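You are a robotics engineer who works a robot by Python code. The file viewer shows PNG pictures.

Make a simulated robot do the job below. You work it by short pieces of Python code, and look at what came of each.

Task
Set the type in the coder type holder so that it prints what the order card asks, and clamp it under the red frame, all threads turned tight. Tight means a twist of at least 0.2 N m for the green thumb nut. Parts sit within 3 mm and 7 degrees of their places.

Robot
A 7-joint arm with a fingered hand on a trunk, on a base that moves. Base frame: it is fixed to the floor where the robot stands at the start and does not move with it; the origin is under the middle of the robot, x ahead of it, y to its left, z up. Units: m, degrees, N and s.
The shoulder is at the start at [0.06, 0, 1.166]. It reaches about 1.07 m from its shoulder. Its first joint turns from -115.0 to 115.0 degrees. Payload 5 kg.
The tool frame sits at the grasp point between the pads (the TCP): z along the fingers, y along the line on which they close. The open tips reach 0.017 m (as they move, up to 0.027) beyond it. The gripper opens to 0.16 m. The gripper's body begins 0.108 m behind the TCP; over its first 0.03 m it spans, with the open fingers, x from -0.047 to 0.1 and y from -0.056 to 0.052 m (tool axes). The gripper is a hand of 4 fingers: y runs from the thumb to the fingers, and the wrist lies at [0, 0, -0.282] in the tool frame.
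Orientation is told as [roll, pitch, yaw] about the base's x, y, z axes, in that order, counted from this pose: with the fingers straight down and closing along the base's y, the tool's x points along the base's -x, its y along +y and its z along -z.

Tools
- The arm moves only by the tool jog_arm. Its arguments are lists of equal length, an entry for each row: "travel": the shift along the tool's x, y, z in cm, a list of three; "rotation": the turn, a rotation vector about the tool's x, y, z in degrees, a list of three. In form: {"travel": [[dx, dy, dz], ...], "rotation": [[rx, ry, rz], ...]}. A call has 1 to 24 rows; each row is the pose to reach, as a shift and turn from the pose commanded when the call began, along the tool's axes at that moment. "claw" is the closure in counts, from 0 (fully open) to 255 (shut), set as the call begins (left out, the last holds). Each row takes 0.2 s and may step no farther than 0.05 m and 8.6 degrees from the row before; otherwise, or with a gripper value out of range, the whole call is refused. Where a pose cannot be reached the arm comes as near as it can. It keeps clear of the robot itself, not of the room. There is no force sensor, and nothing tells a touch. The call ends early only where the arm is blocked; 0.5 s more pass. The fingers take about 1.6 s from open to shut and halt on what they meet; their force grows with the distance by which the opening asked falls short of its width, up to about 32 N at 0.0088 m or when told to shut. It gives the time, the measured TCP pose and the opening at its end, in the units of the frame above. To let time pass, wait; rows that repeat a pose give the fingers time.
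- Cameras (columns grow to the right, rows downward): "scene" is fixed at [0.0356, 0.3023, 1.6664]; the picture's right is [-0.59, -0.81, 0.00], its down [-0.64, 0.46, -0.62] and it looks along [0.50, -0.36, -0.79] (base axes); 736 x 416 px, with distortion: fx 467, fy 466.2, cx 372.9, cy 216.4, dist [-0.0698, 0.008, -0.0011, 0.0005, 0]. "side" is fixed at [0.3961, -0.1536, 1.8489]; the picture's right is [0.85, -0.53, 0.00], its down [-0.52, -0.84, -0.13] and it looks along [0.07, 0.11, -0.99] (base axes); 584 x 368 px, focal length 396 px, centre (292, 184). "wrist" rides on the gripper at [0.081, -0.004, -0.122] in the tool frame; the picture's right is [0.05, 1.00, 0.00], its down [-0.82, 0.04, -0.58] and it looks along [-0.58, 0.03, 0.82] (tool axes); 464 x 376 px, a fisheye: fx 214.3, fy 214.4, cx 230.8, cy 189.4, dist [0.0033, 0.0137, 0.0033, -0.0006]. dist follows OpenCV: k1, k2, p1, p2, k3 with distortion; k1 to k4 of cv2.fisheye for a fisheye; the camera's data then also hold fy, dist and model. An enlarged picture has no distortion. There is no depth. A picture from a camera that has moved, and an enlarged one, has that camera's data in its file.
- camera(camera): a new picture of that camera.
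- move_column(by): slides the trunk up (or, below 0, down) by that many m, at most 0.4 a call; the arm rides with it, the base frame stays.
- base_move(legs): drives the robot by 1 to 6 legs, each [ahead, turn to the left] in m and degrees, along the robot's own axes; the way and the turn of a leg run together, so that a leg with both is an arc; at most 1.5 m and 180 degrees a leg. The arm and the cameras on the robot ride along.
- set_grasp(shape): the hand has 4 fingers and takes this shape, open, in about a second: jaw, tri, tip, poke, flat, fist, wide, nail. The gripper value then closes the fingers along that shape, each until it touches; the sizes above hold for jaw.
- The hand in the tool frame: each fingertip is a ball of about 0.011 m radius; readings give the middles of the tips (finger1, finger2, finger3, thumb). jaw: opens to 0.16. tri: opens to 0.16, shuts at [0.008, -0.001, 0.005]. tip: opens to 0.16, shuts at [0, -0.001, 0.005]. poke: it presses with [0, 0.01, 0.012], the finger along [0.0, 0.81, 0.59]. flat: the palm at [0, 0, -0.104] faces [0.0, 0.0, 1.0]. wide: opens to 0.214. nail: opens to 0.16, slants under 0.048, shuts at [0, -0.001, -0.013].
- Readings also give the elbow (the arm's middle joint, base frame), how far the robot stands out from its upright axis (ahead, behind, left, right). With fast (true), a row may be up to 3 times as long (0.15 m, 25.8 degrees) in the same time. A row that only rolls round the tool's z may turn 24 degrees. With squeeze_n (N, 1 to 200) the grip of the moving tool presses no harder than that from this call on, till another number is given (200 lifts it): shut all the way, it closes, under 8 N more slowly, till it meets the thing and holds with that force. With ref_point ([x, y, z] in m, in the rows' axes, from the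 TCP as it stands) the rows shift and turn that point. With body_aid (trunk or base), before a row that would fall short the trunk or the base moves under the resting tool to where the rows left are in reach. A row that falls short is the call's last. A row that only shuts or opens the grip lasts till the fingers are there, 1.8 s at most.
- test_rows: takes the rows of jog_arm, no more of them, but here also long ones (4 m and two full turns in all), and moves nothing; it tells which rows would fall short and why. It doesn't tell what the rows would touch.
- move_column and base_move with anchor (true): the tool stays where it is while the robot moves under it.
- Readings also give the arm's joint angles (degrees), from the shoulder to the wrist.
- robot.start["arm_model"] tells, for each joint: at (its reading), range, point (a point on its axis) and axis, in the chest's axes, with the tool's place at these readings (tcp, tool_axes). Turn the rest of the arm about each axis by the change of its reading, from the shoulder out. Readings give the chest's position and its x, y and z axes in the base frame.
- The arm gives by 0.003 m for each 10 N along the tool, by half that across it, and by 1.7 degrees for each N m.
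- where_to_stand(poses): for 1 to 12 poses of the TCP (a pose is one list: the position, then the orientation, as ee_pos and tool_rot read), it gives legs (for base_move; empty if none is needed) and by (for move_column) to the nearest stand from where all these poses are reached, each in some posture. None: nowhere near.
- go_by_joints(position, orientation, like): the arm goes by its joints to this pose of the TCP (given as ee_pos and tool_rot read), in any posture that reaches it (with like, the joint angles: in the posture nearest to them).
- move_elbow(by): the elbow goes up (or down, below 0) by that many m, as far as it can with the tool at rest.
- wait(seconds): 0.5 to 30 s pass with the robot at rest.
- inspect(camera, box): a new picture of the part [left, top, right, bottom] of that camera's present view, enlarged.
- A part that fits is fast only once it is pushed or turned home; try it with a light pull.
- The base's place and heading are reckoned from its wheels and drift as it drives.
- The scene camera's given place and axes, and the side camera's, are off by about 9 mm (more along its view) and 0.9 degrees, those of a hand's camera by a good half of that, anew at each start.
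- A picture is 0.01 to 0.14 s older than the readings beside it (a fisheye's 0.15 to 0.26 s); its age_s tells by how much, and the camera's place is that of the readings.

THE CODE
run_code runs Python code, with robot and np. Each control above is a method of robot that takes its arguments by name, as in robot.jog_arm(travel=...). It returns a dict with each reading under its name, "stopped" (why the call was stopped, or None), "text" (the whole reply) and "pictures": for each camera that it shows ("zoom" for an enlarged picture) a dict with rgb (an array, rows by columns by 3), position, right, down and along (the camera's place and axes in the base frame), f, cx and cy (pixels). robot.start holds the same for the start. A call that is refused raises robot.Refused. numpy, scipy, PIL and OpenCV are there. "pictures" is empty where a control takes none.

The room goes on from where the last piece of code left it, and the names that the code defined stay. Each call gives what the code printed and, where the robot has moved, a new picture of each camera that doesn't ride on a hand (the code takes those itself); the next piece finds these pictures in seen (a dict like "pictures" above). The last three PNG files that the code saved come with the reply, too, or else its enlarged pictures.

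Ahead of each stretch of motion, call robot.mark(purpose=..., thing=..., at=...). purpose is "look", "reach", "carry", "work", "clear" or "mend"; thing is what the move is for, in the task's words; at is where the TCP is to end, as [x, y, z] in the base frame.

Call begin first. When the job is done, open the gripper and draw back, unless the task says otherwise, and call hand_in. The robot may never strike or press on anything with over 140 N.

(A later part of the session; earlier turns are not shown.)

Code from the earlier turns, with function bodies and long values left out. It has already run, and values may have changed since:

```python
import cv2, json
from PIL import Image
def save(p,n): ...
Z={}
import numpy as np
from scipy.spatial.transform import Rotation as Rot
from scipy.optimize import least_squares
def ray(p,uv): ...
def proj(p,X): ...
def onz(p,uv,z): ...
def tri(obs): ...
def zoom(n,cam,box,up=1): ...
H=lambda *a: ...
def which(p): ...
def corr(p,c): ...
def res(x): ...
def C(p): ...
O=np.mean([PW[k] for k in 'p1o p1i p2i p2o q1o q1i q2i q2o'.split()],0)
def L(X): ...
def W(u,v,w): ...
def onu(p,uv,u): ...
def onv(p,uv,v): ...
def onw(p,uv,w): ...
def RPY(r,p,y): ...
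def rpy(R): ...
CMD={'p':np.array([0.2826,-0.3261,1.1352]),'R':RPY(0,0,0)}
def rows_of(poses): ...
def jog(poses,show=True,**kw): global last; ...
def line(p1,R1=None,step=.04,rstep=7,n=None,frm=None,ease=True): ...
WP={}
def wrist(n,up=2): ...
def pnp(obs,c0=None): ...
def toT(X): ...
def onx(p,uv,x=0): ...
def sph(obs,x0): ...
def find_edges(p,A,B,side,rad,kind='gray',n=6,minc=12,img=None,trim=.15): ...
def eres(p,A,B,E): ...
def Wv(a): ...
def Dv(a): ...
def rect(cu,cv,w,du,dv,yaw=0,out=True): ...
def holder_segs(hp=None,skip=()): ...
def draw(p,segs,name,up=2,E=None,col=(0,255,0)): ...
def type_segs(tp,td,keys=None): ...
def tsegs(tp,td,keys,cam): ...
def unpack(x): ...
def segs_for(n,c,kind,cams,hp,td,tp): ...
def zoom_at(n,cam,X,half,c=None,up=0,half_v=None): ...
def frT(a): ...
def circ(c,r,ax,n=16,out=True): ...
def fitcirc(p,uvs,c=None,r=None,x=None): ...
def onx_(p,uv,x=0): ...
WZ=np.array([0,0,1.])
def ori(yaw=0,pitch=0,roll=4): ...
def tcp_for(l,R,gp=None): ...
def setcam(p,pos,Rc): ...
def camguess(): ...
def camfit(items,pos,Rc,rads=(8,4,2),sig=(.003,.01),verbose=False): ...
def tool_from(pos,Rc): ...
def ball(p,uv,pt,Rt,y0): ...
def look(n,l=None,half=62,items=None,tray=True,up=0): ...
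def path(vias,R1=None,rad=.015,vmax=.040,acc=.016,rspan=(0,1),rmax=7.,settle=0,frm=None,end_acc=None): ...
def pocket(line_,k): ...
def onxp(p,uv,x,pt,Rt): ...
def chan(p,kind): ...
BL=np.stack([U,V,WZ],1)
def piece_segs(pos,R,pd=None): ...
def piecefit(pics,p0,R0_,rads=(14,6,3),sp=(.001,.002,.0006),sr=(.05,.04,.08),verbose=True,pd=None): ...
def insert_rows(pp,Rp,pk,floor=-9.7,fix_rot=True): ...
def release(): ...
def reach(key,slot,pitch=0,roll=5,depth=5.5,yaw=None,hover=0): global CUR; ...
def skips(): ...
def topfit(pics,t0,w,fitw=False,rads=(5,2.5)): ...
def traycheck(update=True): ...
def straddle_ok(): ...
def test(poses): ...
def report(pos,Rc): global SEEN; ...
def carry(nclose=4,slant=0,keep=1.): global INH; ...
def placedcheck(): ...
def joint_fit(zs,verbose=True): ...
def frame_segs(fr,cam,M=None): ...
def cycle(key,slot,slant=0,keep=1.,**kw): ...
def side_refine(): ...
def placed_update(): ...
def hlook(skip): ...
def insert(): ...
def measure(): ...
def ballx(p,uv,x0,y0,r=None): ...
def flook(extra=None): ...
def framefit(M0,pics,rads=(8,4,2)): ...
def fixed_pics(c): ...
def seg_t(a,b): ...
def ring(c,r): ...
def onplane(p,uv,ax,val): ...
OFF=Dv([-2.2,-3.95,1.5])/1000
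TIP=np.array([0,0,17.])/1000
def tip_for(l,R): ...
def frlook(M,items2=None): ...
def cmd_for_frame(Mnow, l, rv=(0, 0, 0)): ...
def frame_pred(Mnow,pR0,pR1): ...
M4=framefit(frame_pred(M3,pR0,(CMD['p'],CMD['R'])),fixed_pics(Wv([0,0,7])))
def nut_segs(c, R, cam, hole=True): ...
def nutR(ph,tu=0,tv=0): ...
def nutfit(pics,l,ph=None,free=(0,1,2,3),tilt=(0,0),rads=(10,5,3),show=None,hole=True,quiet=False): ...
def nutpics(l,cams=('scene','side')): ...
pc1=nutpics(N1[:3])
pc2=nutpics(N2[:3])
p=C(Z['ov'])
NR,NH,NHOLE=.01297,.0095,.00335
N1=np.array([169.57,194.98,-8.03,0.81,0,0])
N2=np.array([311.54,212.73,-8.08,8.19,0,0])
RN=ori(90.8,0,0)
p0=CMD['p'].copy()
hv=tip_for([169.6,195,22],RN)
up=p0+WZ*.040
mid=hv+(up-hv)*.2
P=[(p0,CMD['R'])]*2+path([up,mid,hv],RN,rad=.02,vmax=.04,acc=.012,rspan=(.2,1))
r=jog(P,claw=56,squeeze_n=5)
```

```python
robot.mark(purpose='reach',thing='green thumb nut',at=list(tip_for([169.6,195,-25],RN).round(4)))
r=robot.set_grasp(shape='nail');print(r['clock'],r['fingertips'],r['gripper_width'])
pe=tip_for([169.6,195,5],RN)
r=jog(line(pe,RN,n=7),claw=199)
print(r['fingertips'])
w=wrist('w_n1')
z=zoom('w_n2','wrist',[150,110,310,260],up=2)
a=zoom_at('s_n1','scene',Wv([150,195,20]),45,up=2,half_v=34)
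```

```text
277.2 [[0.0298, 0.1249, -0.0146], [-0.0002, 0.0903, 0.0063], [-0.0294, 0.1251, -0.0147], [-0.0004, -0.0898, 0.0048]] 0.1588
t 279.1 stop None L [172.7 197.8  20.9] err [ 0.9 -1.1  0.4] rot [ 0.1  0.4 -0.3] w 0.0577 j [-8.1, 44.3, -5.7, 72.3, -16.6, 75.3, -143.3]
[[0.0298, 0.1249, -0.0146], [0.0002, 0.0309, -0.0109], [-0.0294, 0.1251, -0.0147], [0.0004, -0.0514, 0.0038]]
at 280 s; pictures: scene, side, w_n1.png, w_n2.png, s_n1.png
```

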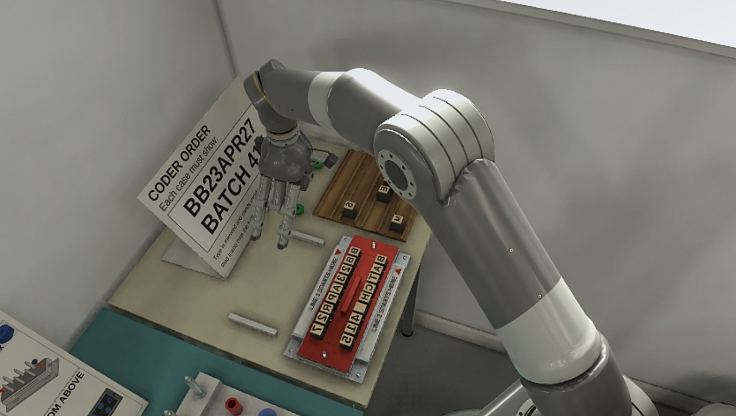

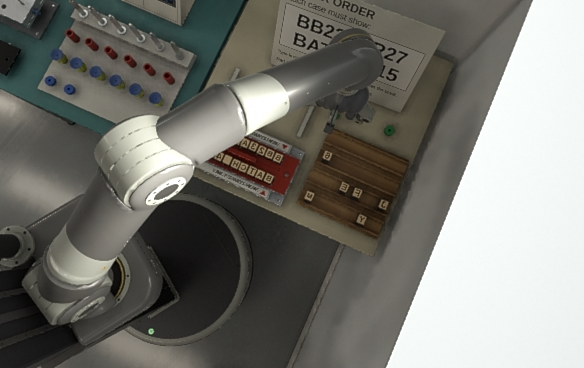

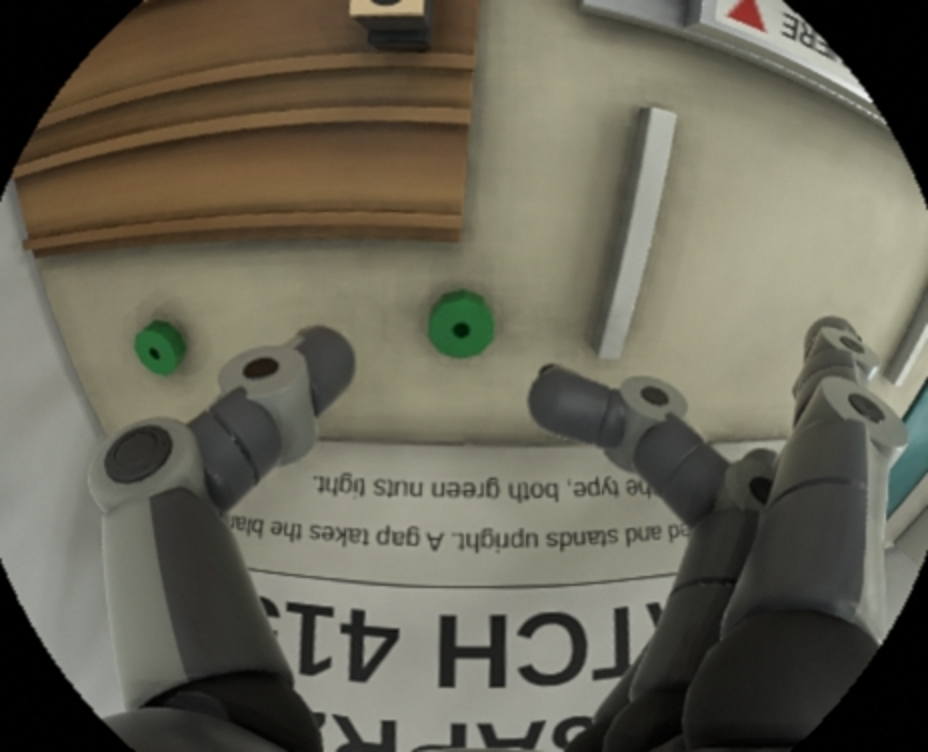

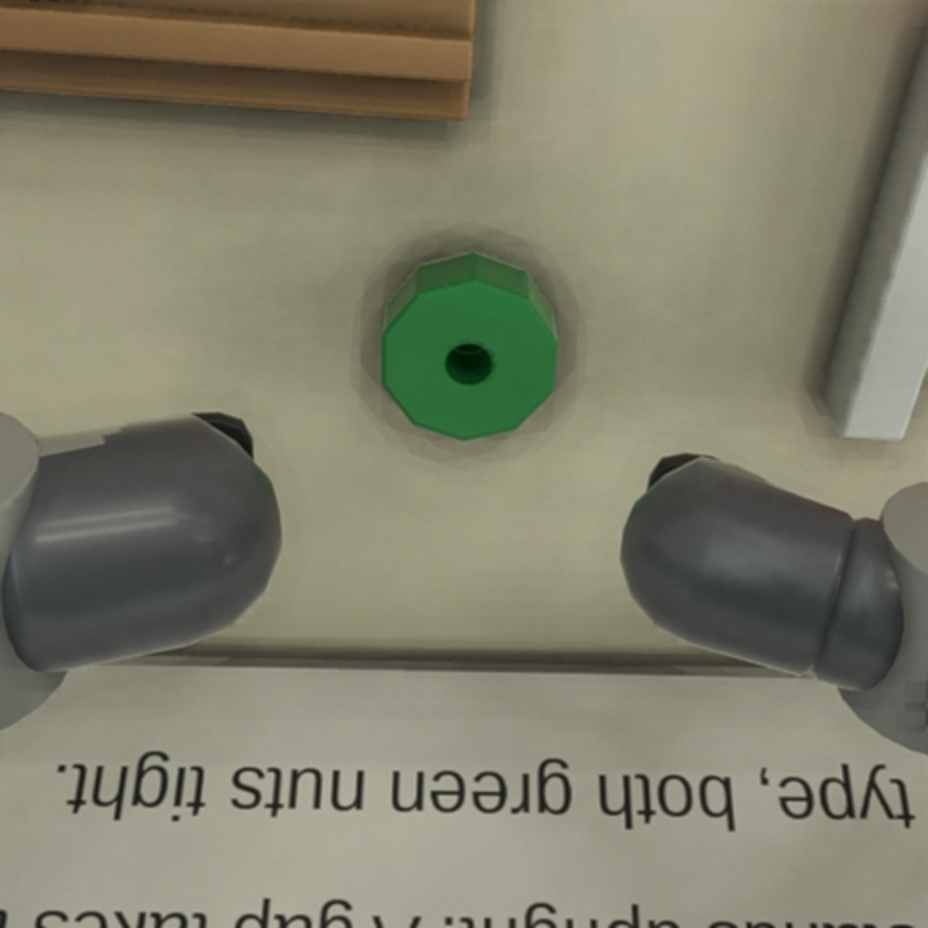

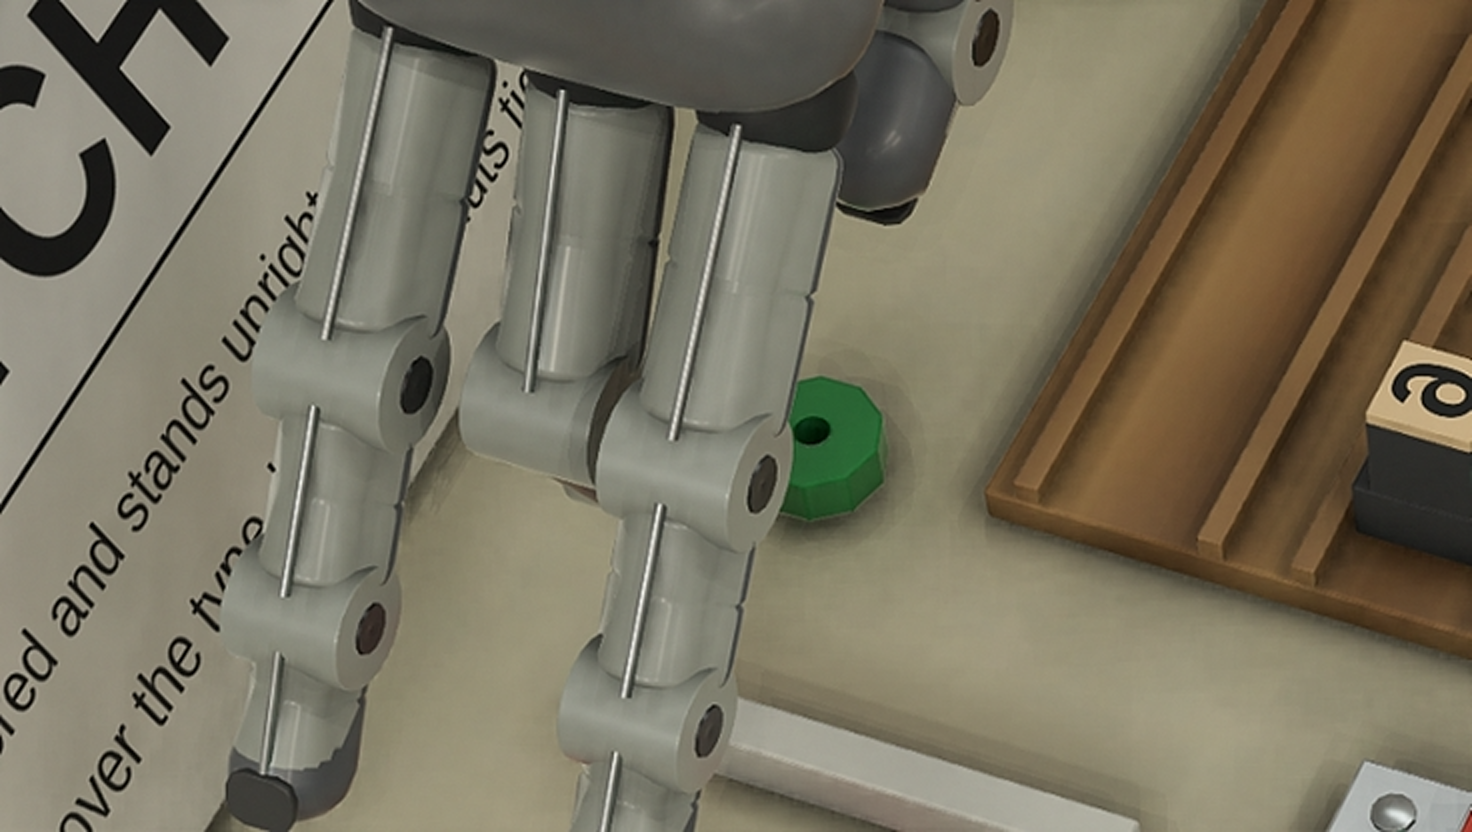

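```python
r=robot.wait(seconds=.5);print(r['clock'],r['fingertips'],r['gripper_width'],L(r['ee_pos']).round(1),L(CMD['p']).round(1))
def wcam(z,pos=None,Rc=None):
    if pos is None: pos,Rc=camguess()
    return setcam(z,pos,Rc)
w=wrist('w_n1')
z=zoom('w_n2','wrist',[160,120,300,240],up=2)
print(z['position'],z['along'],w['position'],w['along'])
```

```text
280.4 [[0.0298, 0.1249, -0.0146], [0.0, 0.0285, -0.0112], [-0.0305, 0.1247, -0.0142], [0.0001, -0.0311, -0.0138]] 0.0356 [172.7 197.8  21.1] [171.8 198.9  20.5]
[0.591  0.0051 1.0263] [ 0.4555  0.3487 -0.8191] [0.591  0.0051 1.0263] [ 0.4555  0.3487 -0.8191]
at 280 s; pictures: scene, side, w_n1.png, w_n2.png
```

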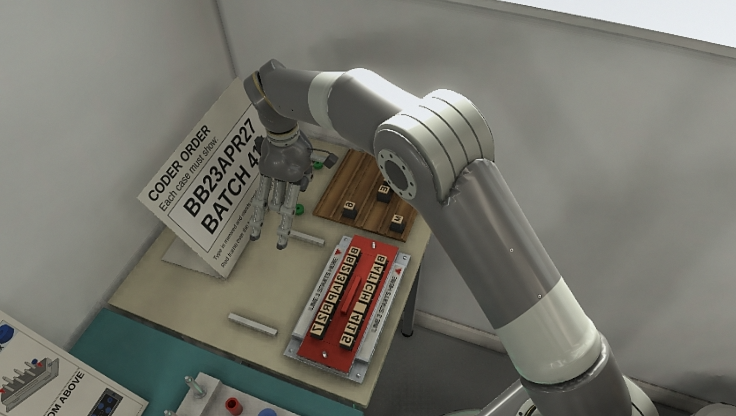

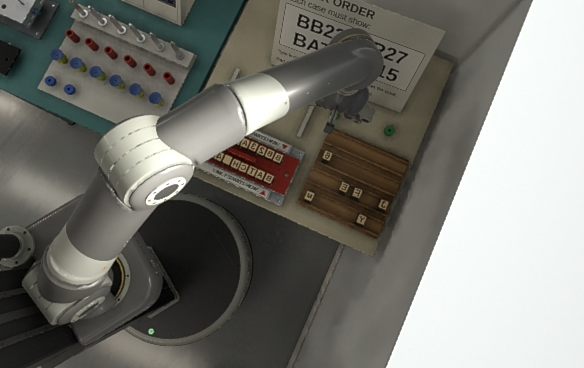

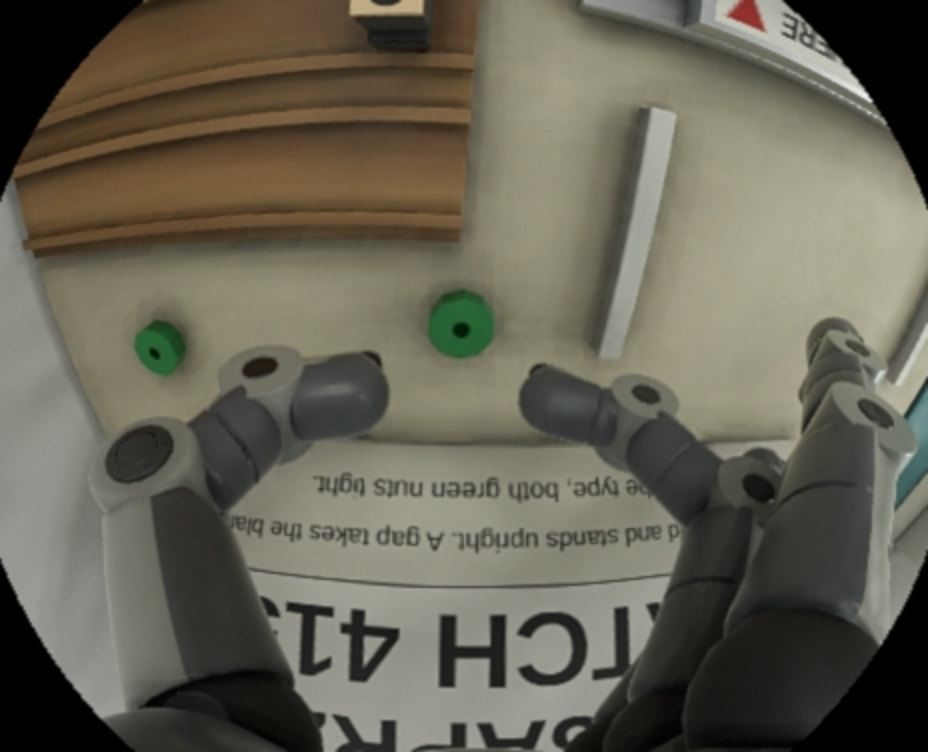

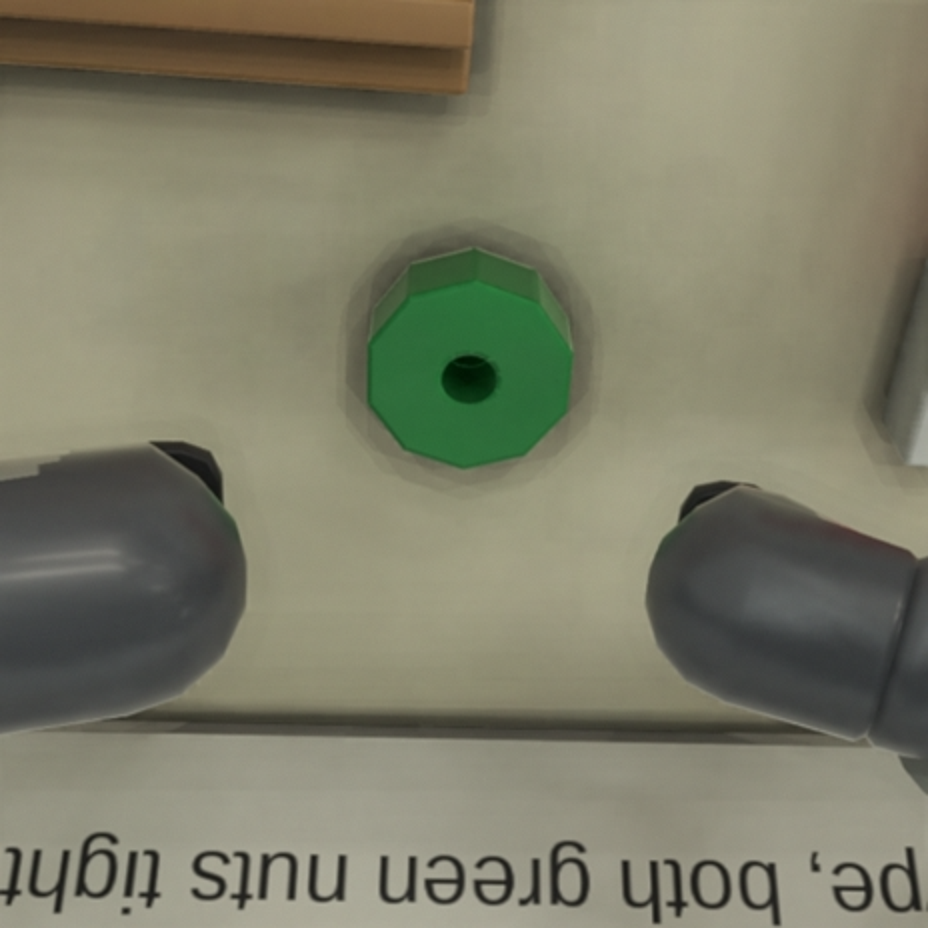

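```python
def wnut(l,ph,free=(0,1,2,3),show='wn',half=32,tilt=(0,0),rads=(14,6,3),hole=True):
    pos,Rc=camguess();w=wrist('tmp',up=0);c=setcam(w,pos,Rc)
    z=zoom_at('wnz','wrist',Wv(l),half,c=c)
    # the enlarged picture keeps the camera's axes
    return nutfit([(setcam(z,pos,Rc),z)],l,ph,free=free,show=show,tilt=tilt,rads=rads,hole=hole)
x=wnut(N1[:3],N1[3])
print('hand error (seen-cmd beyond OFF)',(N1[:3]-x[:3]).round(2))
x=wnut(N1[:3],N1[3],free=(0,1,3),show=None)
print('hand error, height fixed',(N1[:3]-x[:3]).round(2))
pos,Rc=camguess();z=Z['w_n2'];q=setcam(z,pos,Rc);Rt=CMD['R'];pt=CMD['p']+OFF
ft=np.array(r['fingertips'])
def ballsegs(c,rad,cam):
    A,B,S=circ(c,rad,cam-c,n=32);return A,np.roll(A,-1,0)
draw(q,[ballsegs(pt+Rt@ft[1],.011,pos),ballsegs(pt+Rt@ft[3],.013,pos)],'balls',up=2);
```

```text
nut [169.35 195.44  -7.92   1.26   0.     0.  ] phase 1.3 inl 46 / 51 med 0.15
hand error (seen-cmd beyond OFF) [ 0.22 -0.46 -0.11]
nut [169.34 195.5   -8.03   1.3    0.     0.  ] phase 1.3 inl 46 / 52 med 0.16
hand error, height fixed [ 0.23 -0.52  0.  ]
at 280 s; pictures: wn.png, balls.png
```

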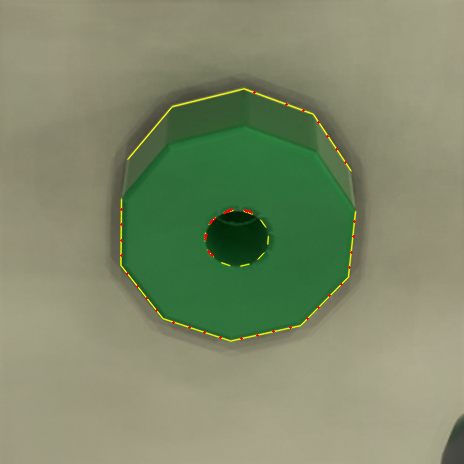

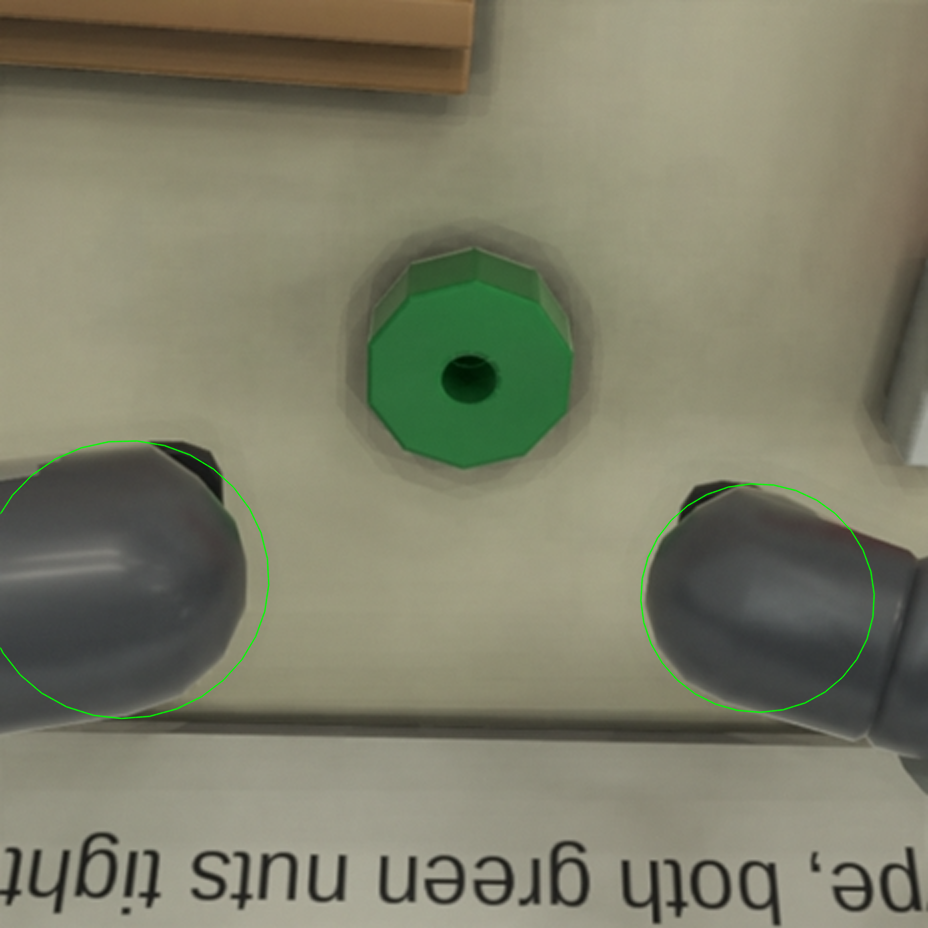

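```python
w=WP['w_n1'];pos,Rc=camguess();q=setcam(w,pos,Rc)
def ray_(p,uv):
    K=np.array([[p['f'],0,p['cx']],[0,p.get('fy',p['f']),p['cy']],[0,0,1]]);uv=np.array([[uv]],float)
    if p.get('model')=='fisheye': n=cv2.fisheye.undistortPoints(uv,K,np.array(p['dist']))[0,0]
    else: n=(uv[0,0]-K[:2,2])/p['f']
    d=n[0]*p['right']+n[1]*p['down']+p['along'];return d/np.linalg.norm(d)
def in_tool_x(p,uv,xt):
    Rt=CMD['R'];o=Rt.T@(p['position']-CMD['p']-OFF);d=Rt.T@ray_(p,uv);return ((o+d*(xt/1000-o[0])/d[0])*1000).round(1)
for xt in(11,13): print('finger DIP',in_tool_x(q,np.array([647,393])/2,xt),'PIP',in_tool_x(q,np.array([758,487])/2,xt+1),'thumb DIP',in_tool_x(q,np.array([260,367])/2,xt+2))
for uv in((641,107),(675,110),(600,345),(628,346),(600,358),(621,359)):
    d=ray_(q,np.array(uv)/2);print(uv,L(pos+d*(O[2]-.009-pos[2])/d[2]).round(1))
z=zoom('w_n3','wrist',[255,120,375,240],up=2)
a=zoom_at('rb','scene',Wv([108,110,-12]),12,up=1,half_v=8)
```

```text
finger DIP [ 11.   53.3 -19.9] PIP [ 12.   71.6 -57.4] thumb DIP [ 13.  -56.  -20.6]
finger DIP [ 13.   51.6 -22.7] PIP [ 14.   69.3 -59.1] thumb DIP [ 15.  -54.3 -23.5]
(641, 107) [117.6 106.4  -9. ]
(675, 110) [105.3 104.4  -9. ]
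(600, 345) [113.8 197.4  -9. ]
(628, 346) [101.6 196.7  -9. ]
(600, 358) [112.3 203.5  -9. ]
(621, 359) [102.9 203.1  -9. ]
at 280 s; pictures: w_n3.png, rb.png
```

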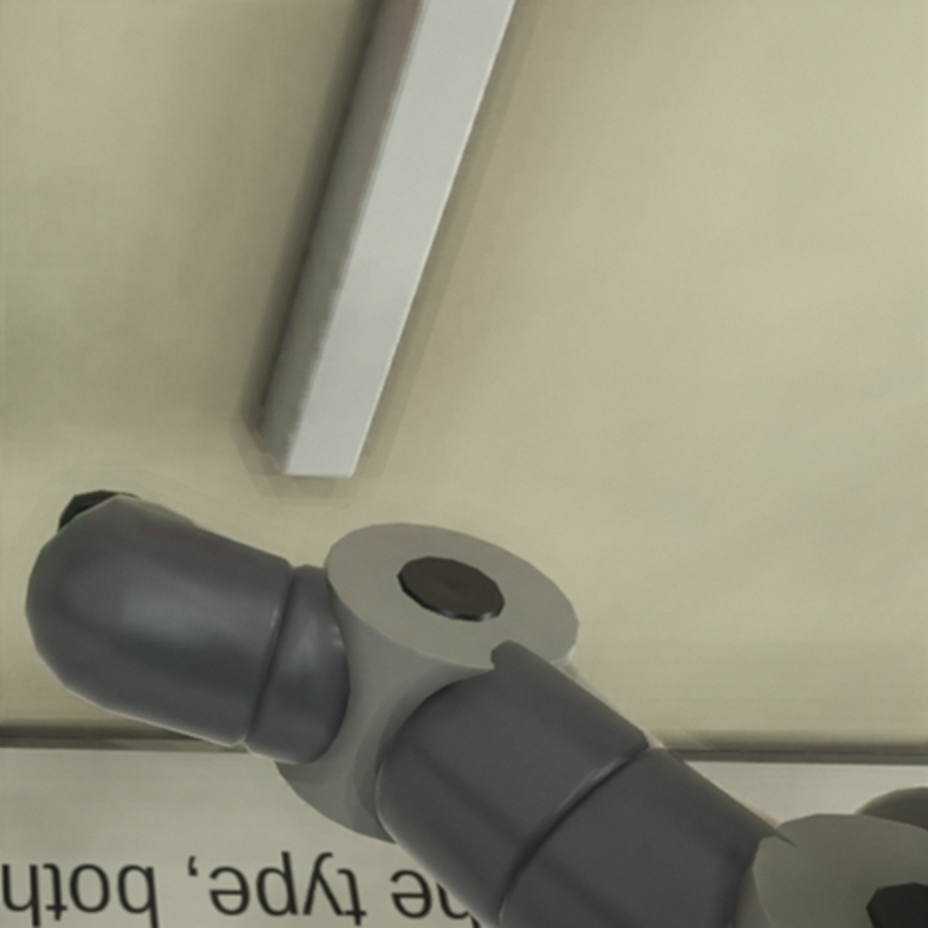

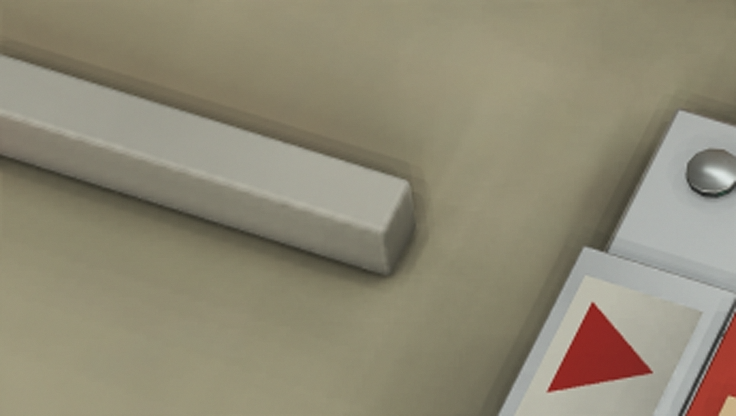

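```python
GN=np.array([0,-.001,0])
pe=tcp_for([169.45,195.2,-16.8],RN,GN)
r=jog(path([pe],RN,vmax=.012,acc=.006,end_acc=.0015))
print(r['fingertips'])
x=wnut(N1[:3],N1[3],half=40)
print('hand error',(N1[:3]-x[:3]).round(2))
z=zoom('w_n2','wrist',[160,140,300,240],up=2)
```

```text
t 282.3 stop None L [170.5 198.1 -16.3] err [-0.1 -1.   2. ] rot [-0.2  0.2  0.1] w 0.0356 j [-9.0, 46.5, -6.7, 74.3, -13.9, 69.9, -142.2]
[[0.0298, 0.1249, -0.0146], [0.0, 0.0285, -0.0112], [-0.0299, 0.1234, -0.0155], [0.0001, -0.0311, -0.0138]]
nut [168.69 194.96  -8.09   0.66   0.     0.  ] phase 0.7 inl 34 / 40 med 0.12
hand error [0.88 0.02 0.06]
at 282 s; pictures: scene, side, wn.png, w_n2.png
```

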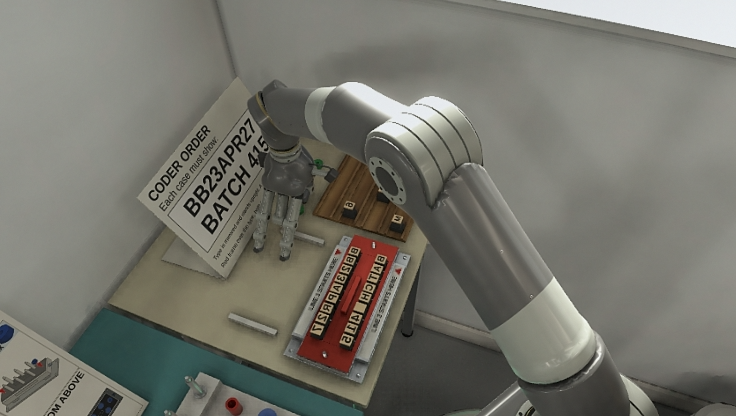

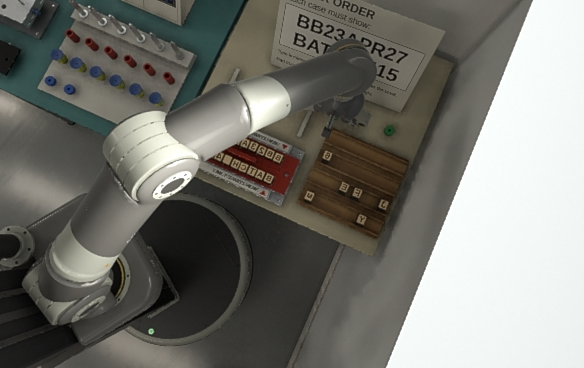

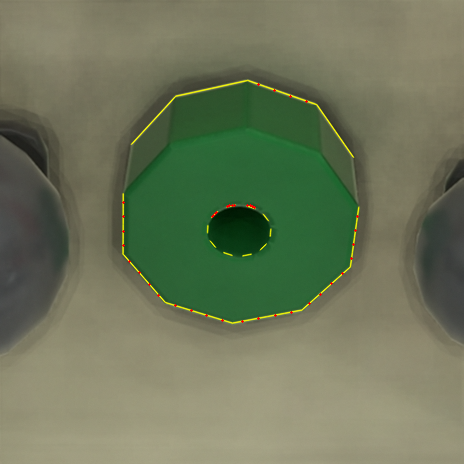

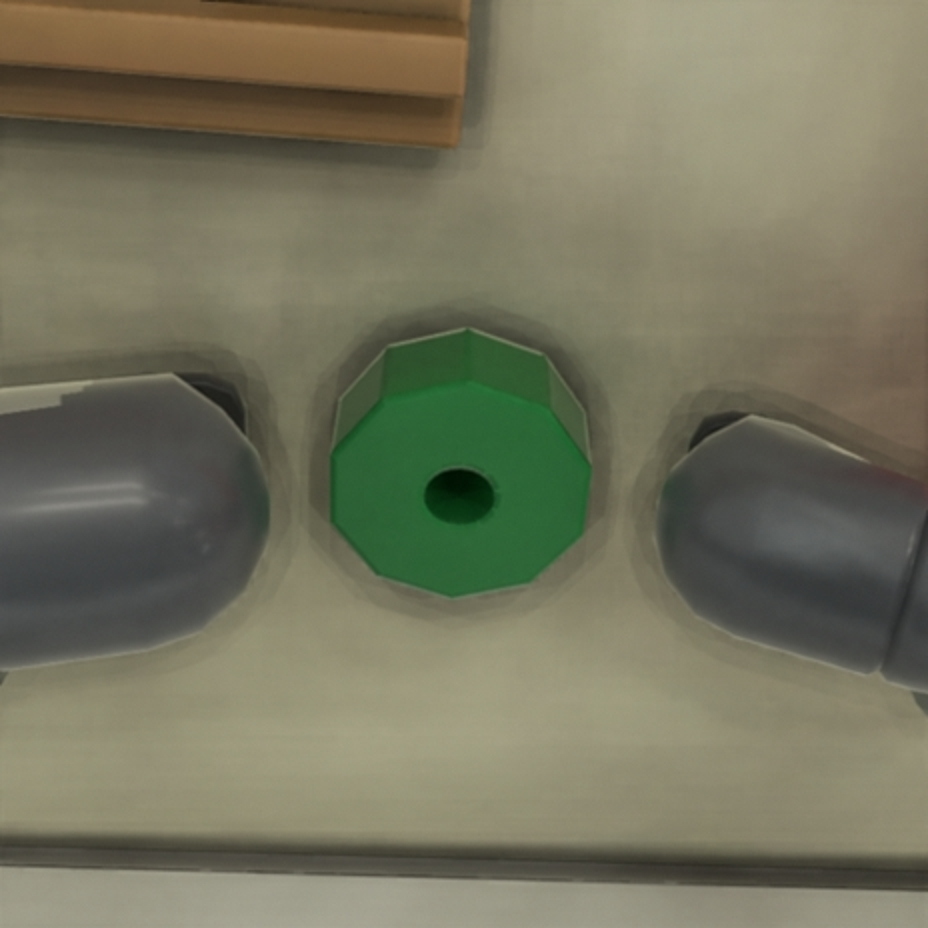

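```python
pe=CMD['p']-WZ*.0016
r=jog([(pe,RN)]);print(r['fingertips'])
x=wnut(N1[:3],N1[3],half=40,show=None);print('hand error',(N1[:3]-x[:3]).round(2))
r=jog([(pe,RN)],claw=255,squeeze_n=5);print(r['fingertips'])
z=zoom('w_n2','wrist',[160,140,300,240],up=2)
w=wrist('w_n1')
```

```text
t 282.8 stop None L [171.7 198.9 -18.1] err [ 1.1 -0.3  1.8] rot [-0.2  0.2  0.1] w 0.0356 j [-9.0, 46.7, -6.7, 74.3, -13.9, 69.7, -142.1]
[[0.0298, 0.1249, -0.0146], [0.0, 0.0285, -0.0112], [-0.0299, 0.1234, -0.0155], [0.0001, -0.0311, -0.0138]]
nut [169.65 194.78  -8.74   0.69   0.     0.  ] phase 0.7 inl 34 / 41 med 0.14
hand error [-0.08  0.2   0.71]
t 284.3 stop None L [171.7 198.9 -18. ] err [ 1.1 -0.3  1.9] rot [-0.2  0.2  0.1] w 0.0206 j [-9.0, 46.7, -6.7, 74.4, -13.9, 69.7, -142.1]
[[0.0307, 0.113, -0.0061], [0.0001, 0.0189, -0.0118], [-0.03, 0.1128, -0.0067], [-0.0002, -0.0253, -0.0142]]
at 284 s; pictures: scene, side, w_n2.png, w_n1.png
```

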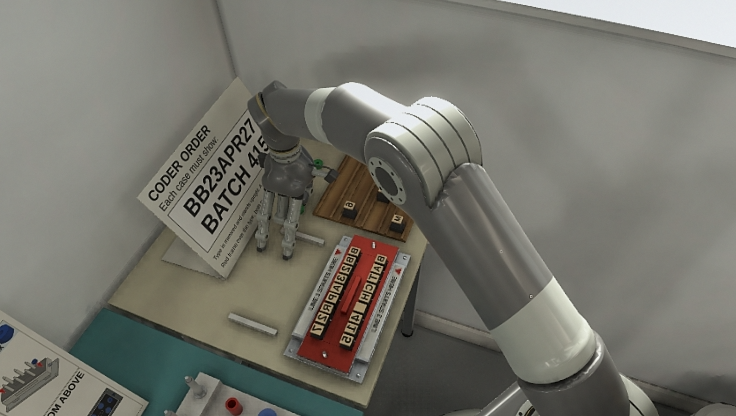

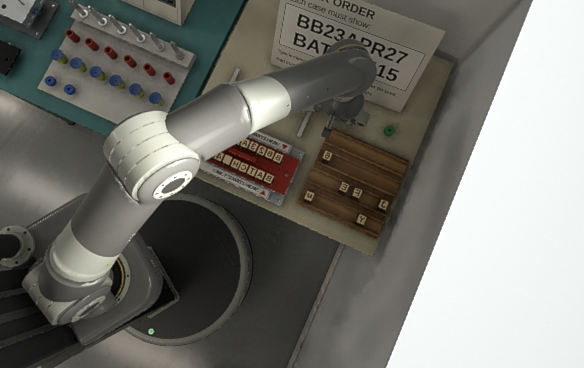

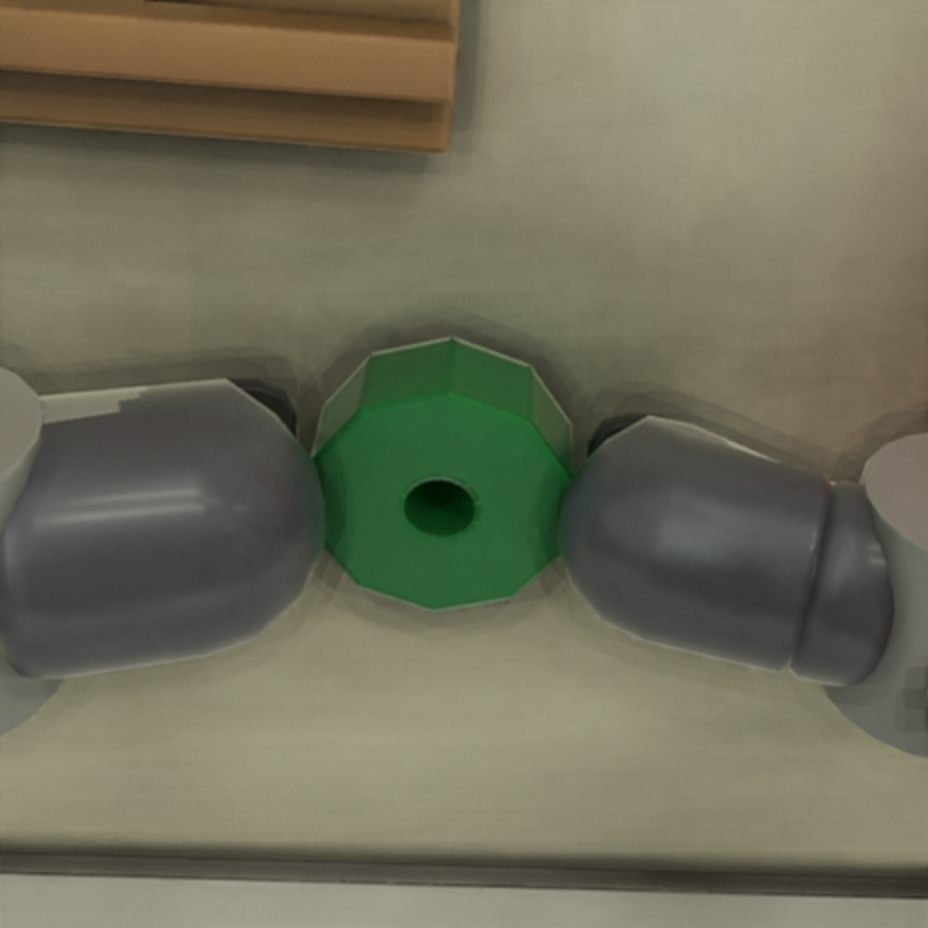

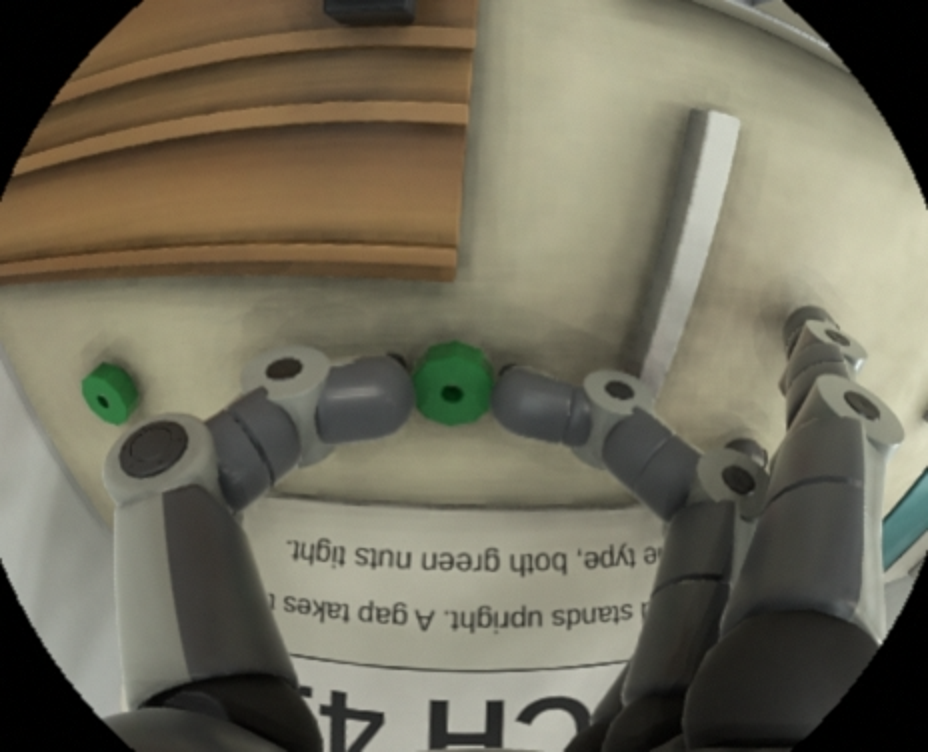

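```python
p0=CMD['p'].copy()
robot.mark(purpose='carry',thing='green thumb nut',at=list(tcp_for([122,0,20],RN,GN).round(4)))
r=jog([(p0+WZ*h,RN) for h in(.005,.013,.021,.029,.035)]);print(r['fingertips'])
x=wnut(N1[:3]+[0,0,35],N1[3],half=40,free=(0,1,2,3,4,5))
z=zoom('w_n2','wrist',[160,140,300,240],up=2)
w=wrist('w_n1')
```

```text
t 285.7 stop None L [171.2 198.7  16.1] err [ 0.5 -0.4  1. ] rot [-0.3  0.1  0.1] w 0.02 j [-9.0, 44.3, -6.7, 73.0, -15.8, 74.1, -143.3]
[[0.0298, 0.1007, 0.0019], [0.0001, 0.0189, -0.0118], [-0.0298, 0.1007, 0.0014], [-0.0002, -0.0253, -0.0142]]
nut [169.96 195.54  25.91   0.69   0.59   1.45] phase 0.7 inl 40 / 44 med 0.2
at 286 s; pictures: scene, side, wn.png, w_n2.png, w_n1.png
```

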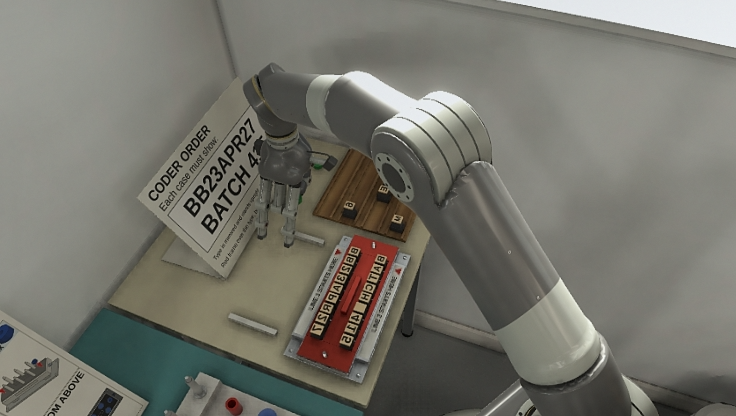

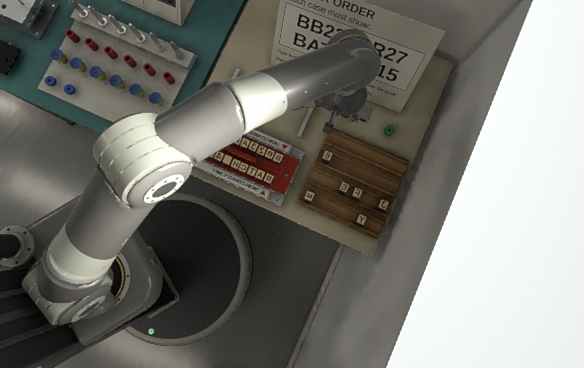

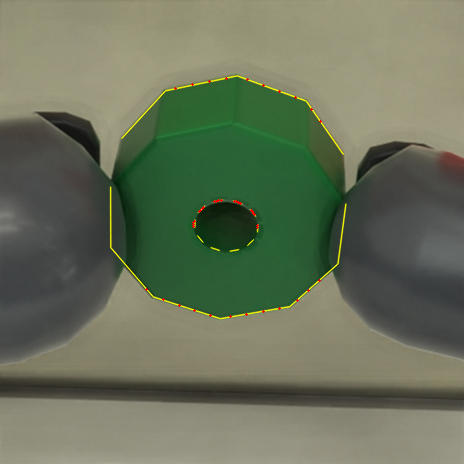

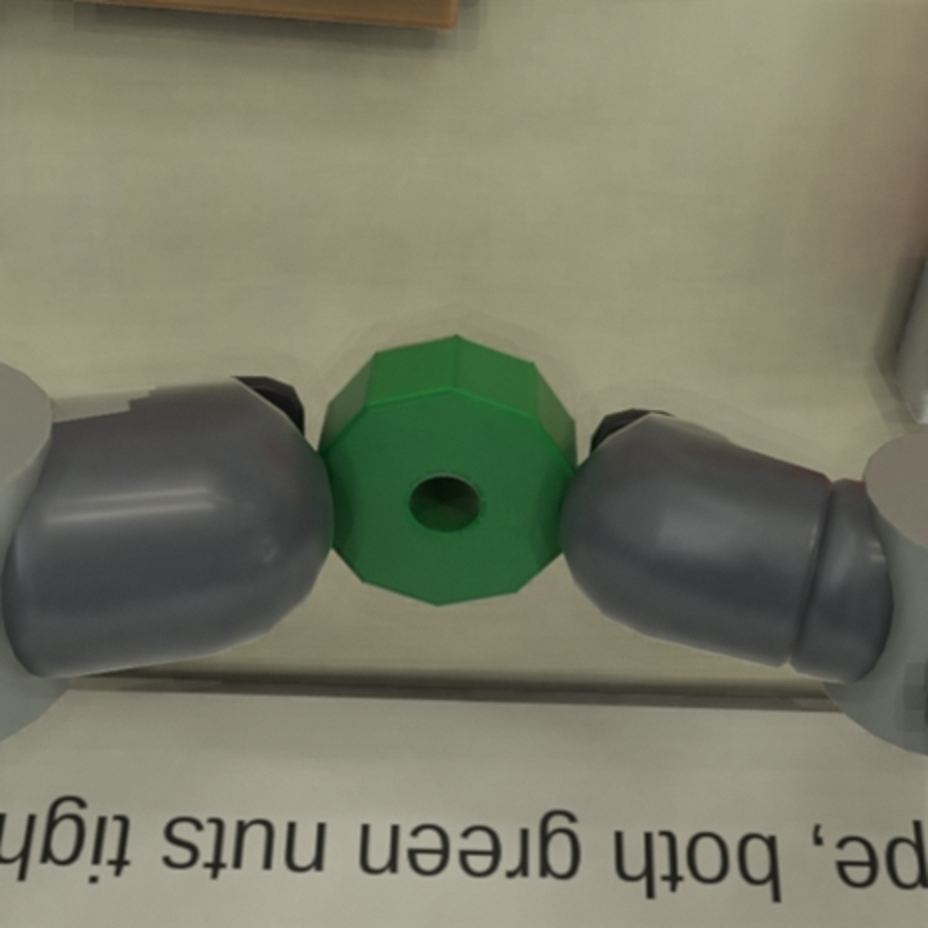

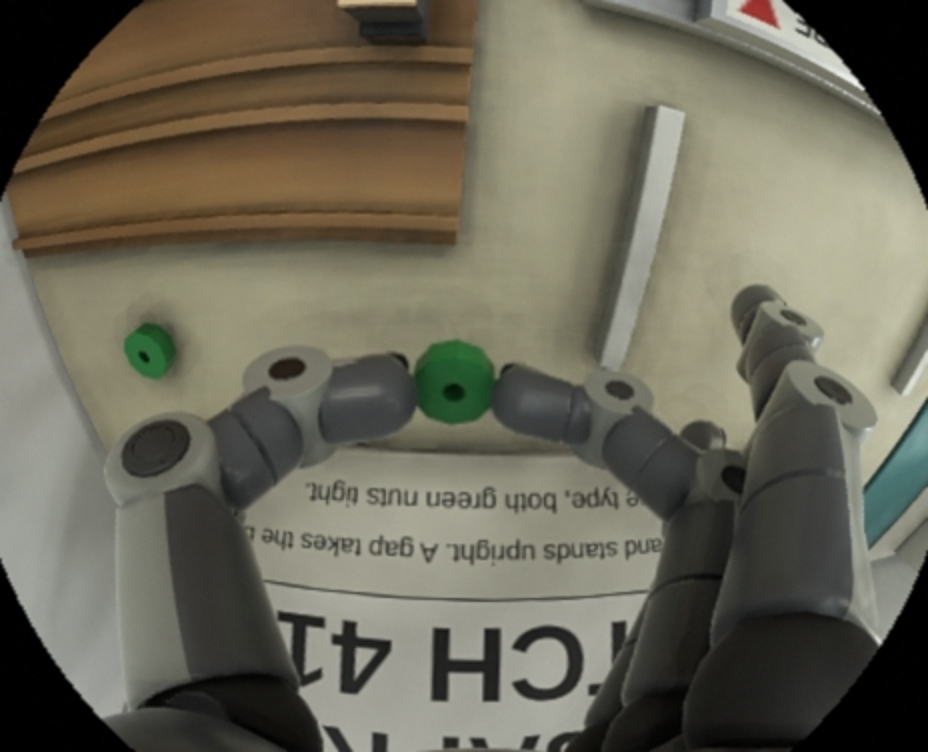

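```python
NH1=x.copy();pRn=(CMD['p'].copy(),CMD['R'].copy())
def stud_overlay(l,cams=('scene','side'),name='so',r=(2.2,3)):
    ims=[]
    for cam in cams:
        z=zoom_at('sz'+cam,cam,Wv(np.array(l)-[0,0,4]),6,half_v=5);p=C(z)
        sg=[]
        for rr,dz in((r[0],0),(r[1],-.8),(3,-14)):
            A,_,_=circ(Wv(np.array(l)+[0,0,dz]),rr/1000,WZ,n=24);sg.append((A,np.roll(A,-1,0)))
        im=draw(dict(p,rgb=z['rgb']),sg,None,up=3);q=(proj(p,Wv(np.array(l)-[0,0,4]))[0]*3).astype(int)
        raw=cv2.resize(z['rgb'],None,fx=3,fy=3,interpolation=cv2.INTER_CUBIC)
        ims.append(np.concatenate([i[q[1]-200:q[1]+200,q[0]-200:q[0]+200] for i in(im,raw)],0))
    Image.fromarray(np.concatenate(ims,1)).save(name+'.png')
stud_overlay([122,0,20],name='so1');stud_overlay([-122,0,20],cams=('scene',),name='so2')
a=zoom_at('lab','scene',Wv([112,62,0]),14,up=1,half_v=10)
```

```text
at 286 s; pictures: so1.png, so2.png, lab.png
```

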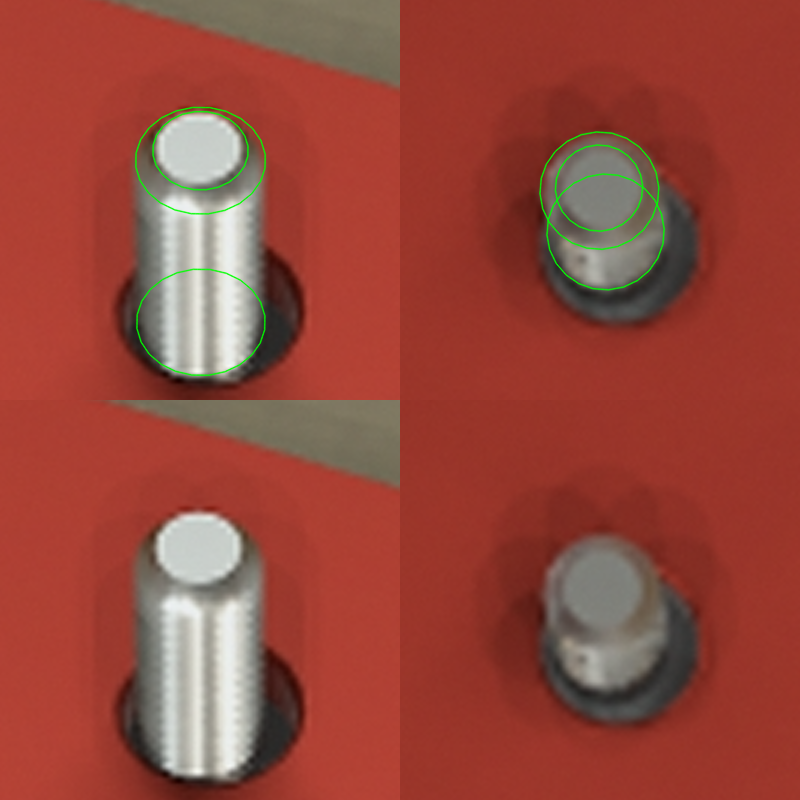

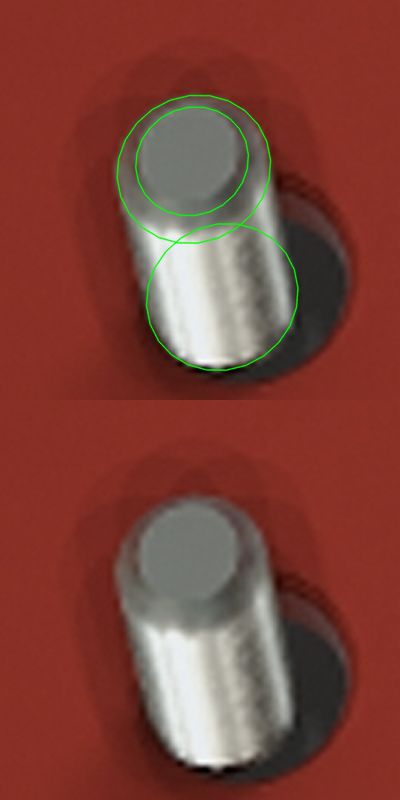

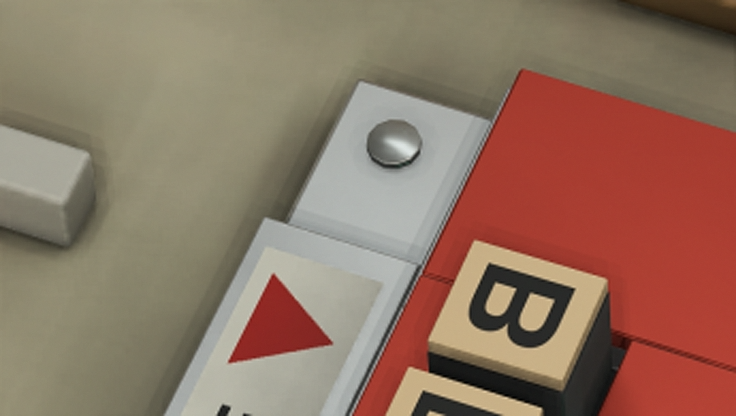

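```python
def nut_in_hand(x):
    Rn=nutR(*x[3:]);pt=CMD['p']+OFF
    return CMD['R'].T@(Wv(x[:3])-Rn[:,2]*NH-pt),CMD['R'].T@Rn   # bottom centre, axes (tool frame)
NB,NRt=nut_in_hand(NH1);print((NB*1000).round(2))
SP=[np.array([.03,.098,.003]),np.array([-.03,.098,.003])]
R20=ori(20,0,0)
pe=tcp_for([122,0,26],R20,NB);p0=CMD['p'].copy()
top=O[2]+.047
a=p0+(pe-p0)*.12;a[2]=top;b=pe.copy();b[2]=top
P=path([a,b,pe],R20,rad=.02,vmax=.035,acc=.012,rspan=(.12,.9),rmax=8)
for p,R in P: print(L(p+OFF+R@NB).round(0),[ (L(p+OFF+R@s)-[0,0,12]).round(0) for s in SP])
print(test(P))
```

```text
[-0.43 -1.28  0.19]
[169. 192.  21.] [array([ 70., 161.,   6.]), array([ 69., 221.,   6.])]
[167. 184.  32.] [array([ 68., 152.,  17.]), array([ 67., 212.,  17.])]
[165. 176.  41.] [array([ 66., 146.,  26.]), array([ 66., 206.,  26.])]
[163. 167.  46.] [array([ 62., 141.,  31.]), array([ 65., 201.,  31.])]
[160. 156.  48.] [array([ 58., 137.,  33.]), array([ 65., 196.,  33.])]
[156. 140.  48.] [array([ 53., 132.,  33.]), array([ 66., 190.,  33.])]
[152. 123.  48.] [array([ 48., 128.,  33.]), array([ 69., 185.,  33.])]
[148. 107.  48.] [array([ 46., 126.,  33.]), array([ 74., 179.,  33.])]
[145.  92.  48.] [array([ 46., 124.,  33.]), array([ 81., 173.,  33.])]
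[141.  76.  48.] [array([ 47., 122.,  33.]), array([ 88., 166.,  33.])]
[137.  60.  48.] [array([ 50., 118.,  33.]), array([ 97., 156.,  33.])]
[133.  43.  48.] [array([ 54., 111.,  33.]), array([105., 143.,  33.])]
[128.  24.  48.] [array([ 58., 101.,  33.]), array([113., 127.,  33.])]
[125.  11.  48.] [array([60., 93., 33.]), array([116., 114.,  33.])]
[123.   3.  46.] [array([60., 86., 31.]), array([117., 107.,  31.])]
[122.   0.  39.] [array([59., 83., 24.]), array([116., 104.,  24.])]
[122.  -0.  29.] [array([59., 83., 15.]), array([116., 103.,  15.])]
[122.  -0.  26.] [array([59., 83., 11.]), array([116., 103.,  11.])]
every row is in reach
at 286 s; pictures: scene, side
```

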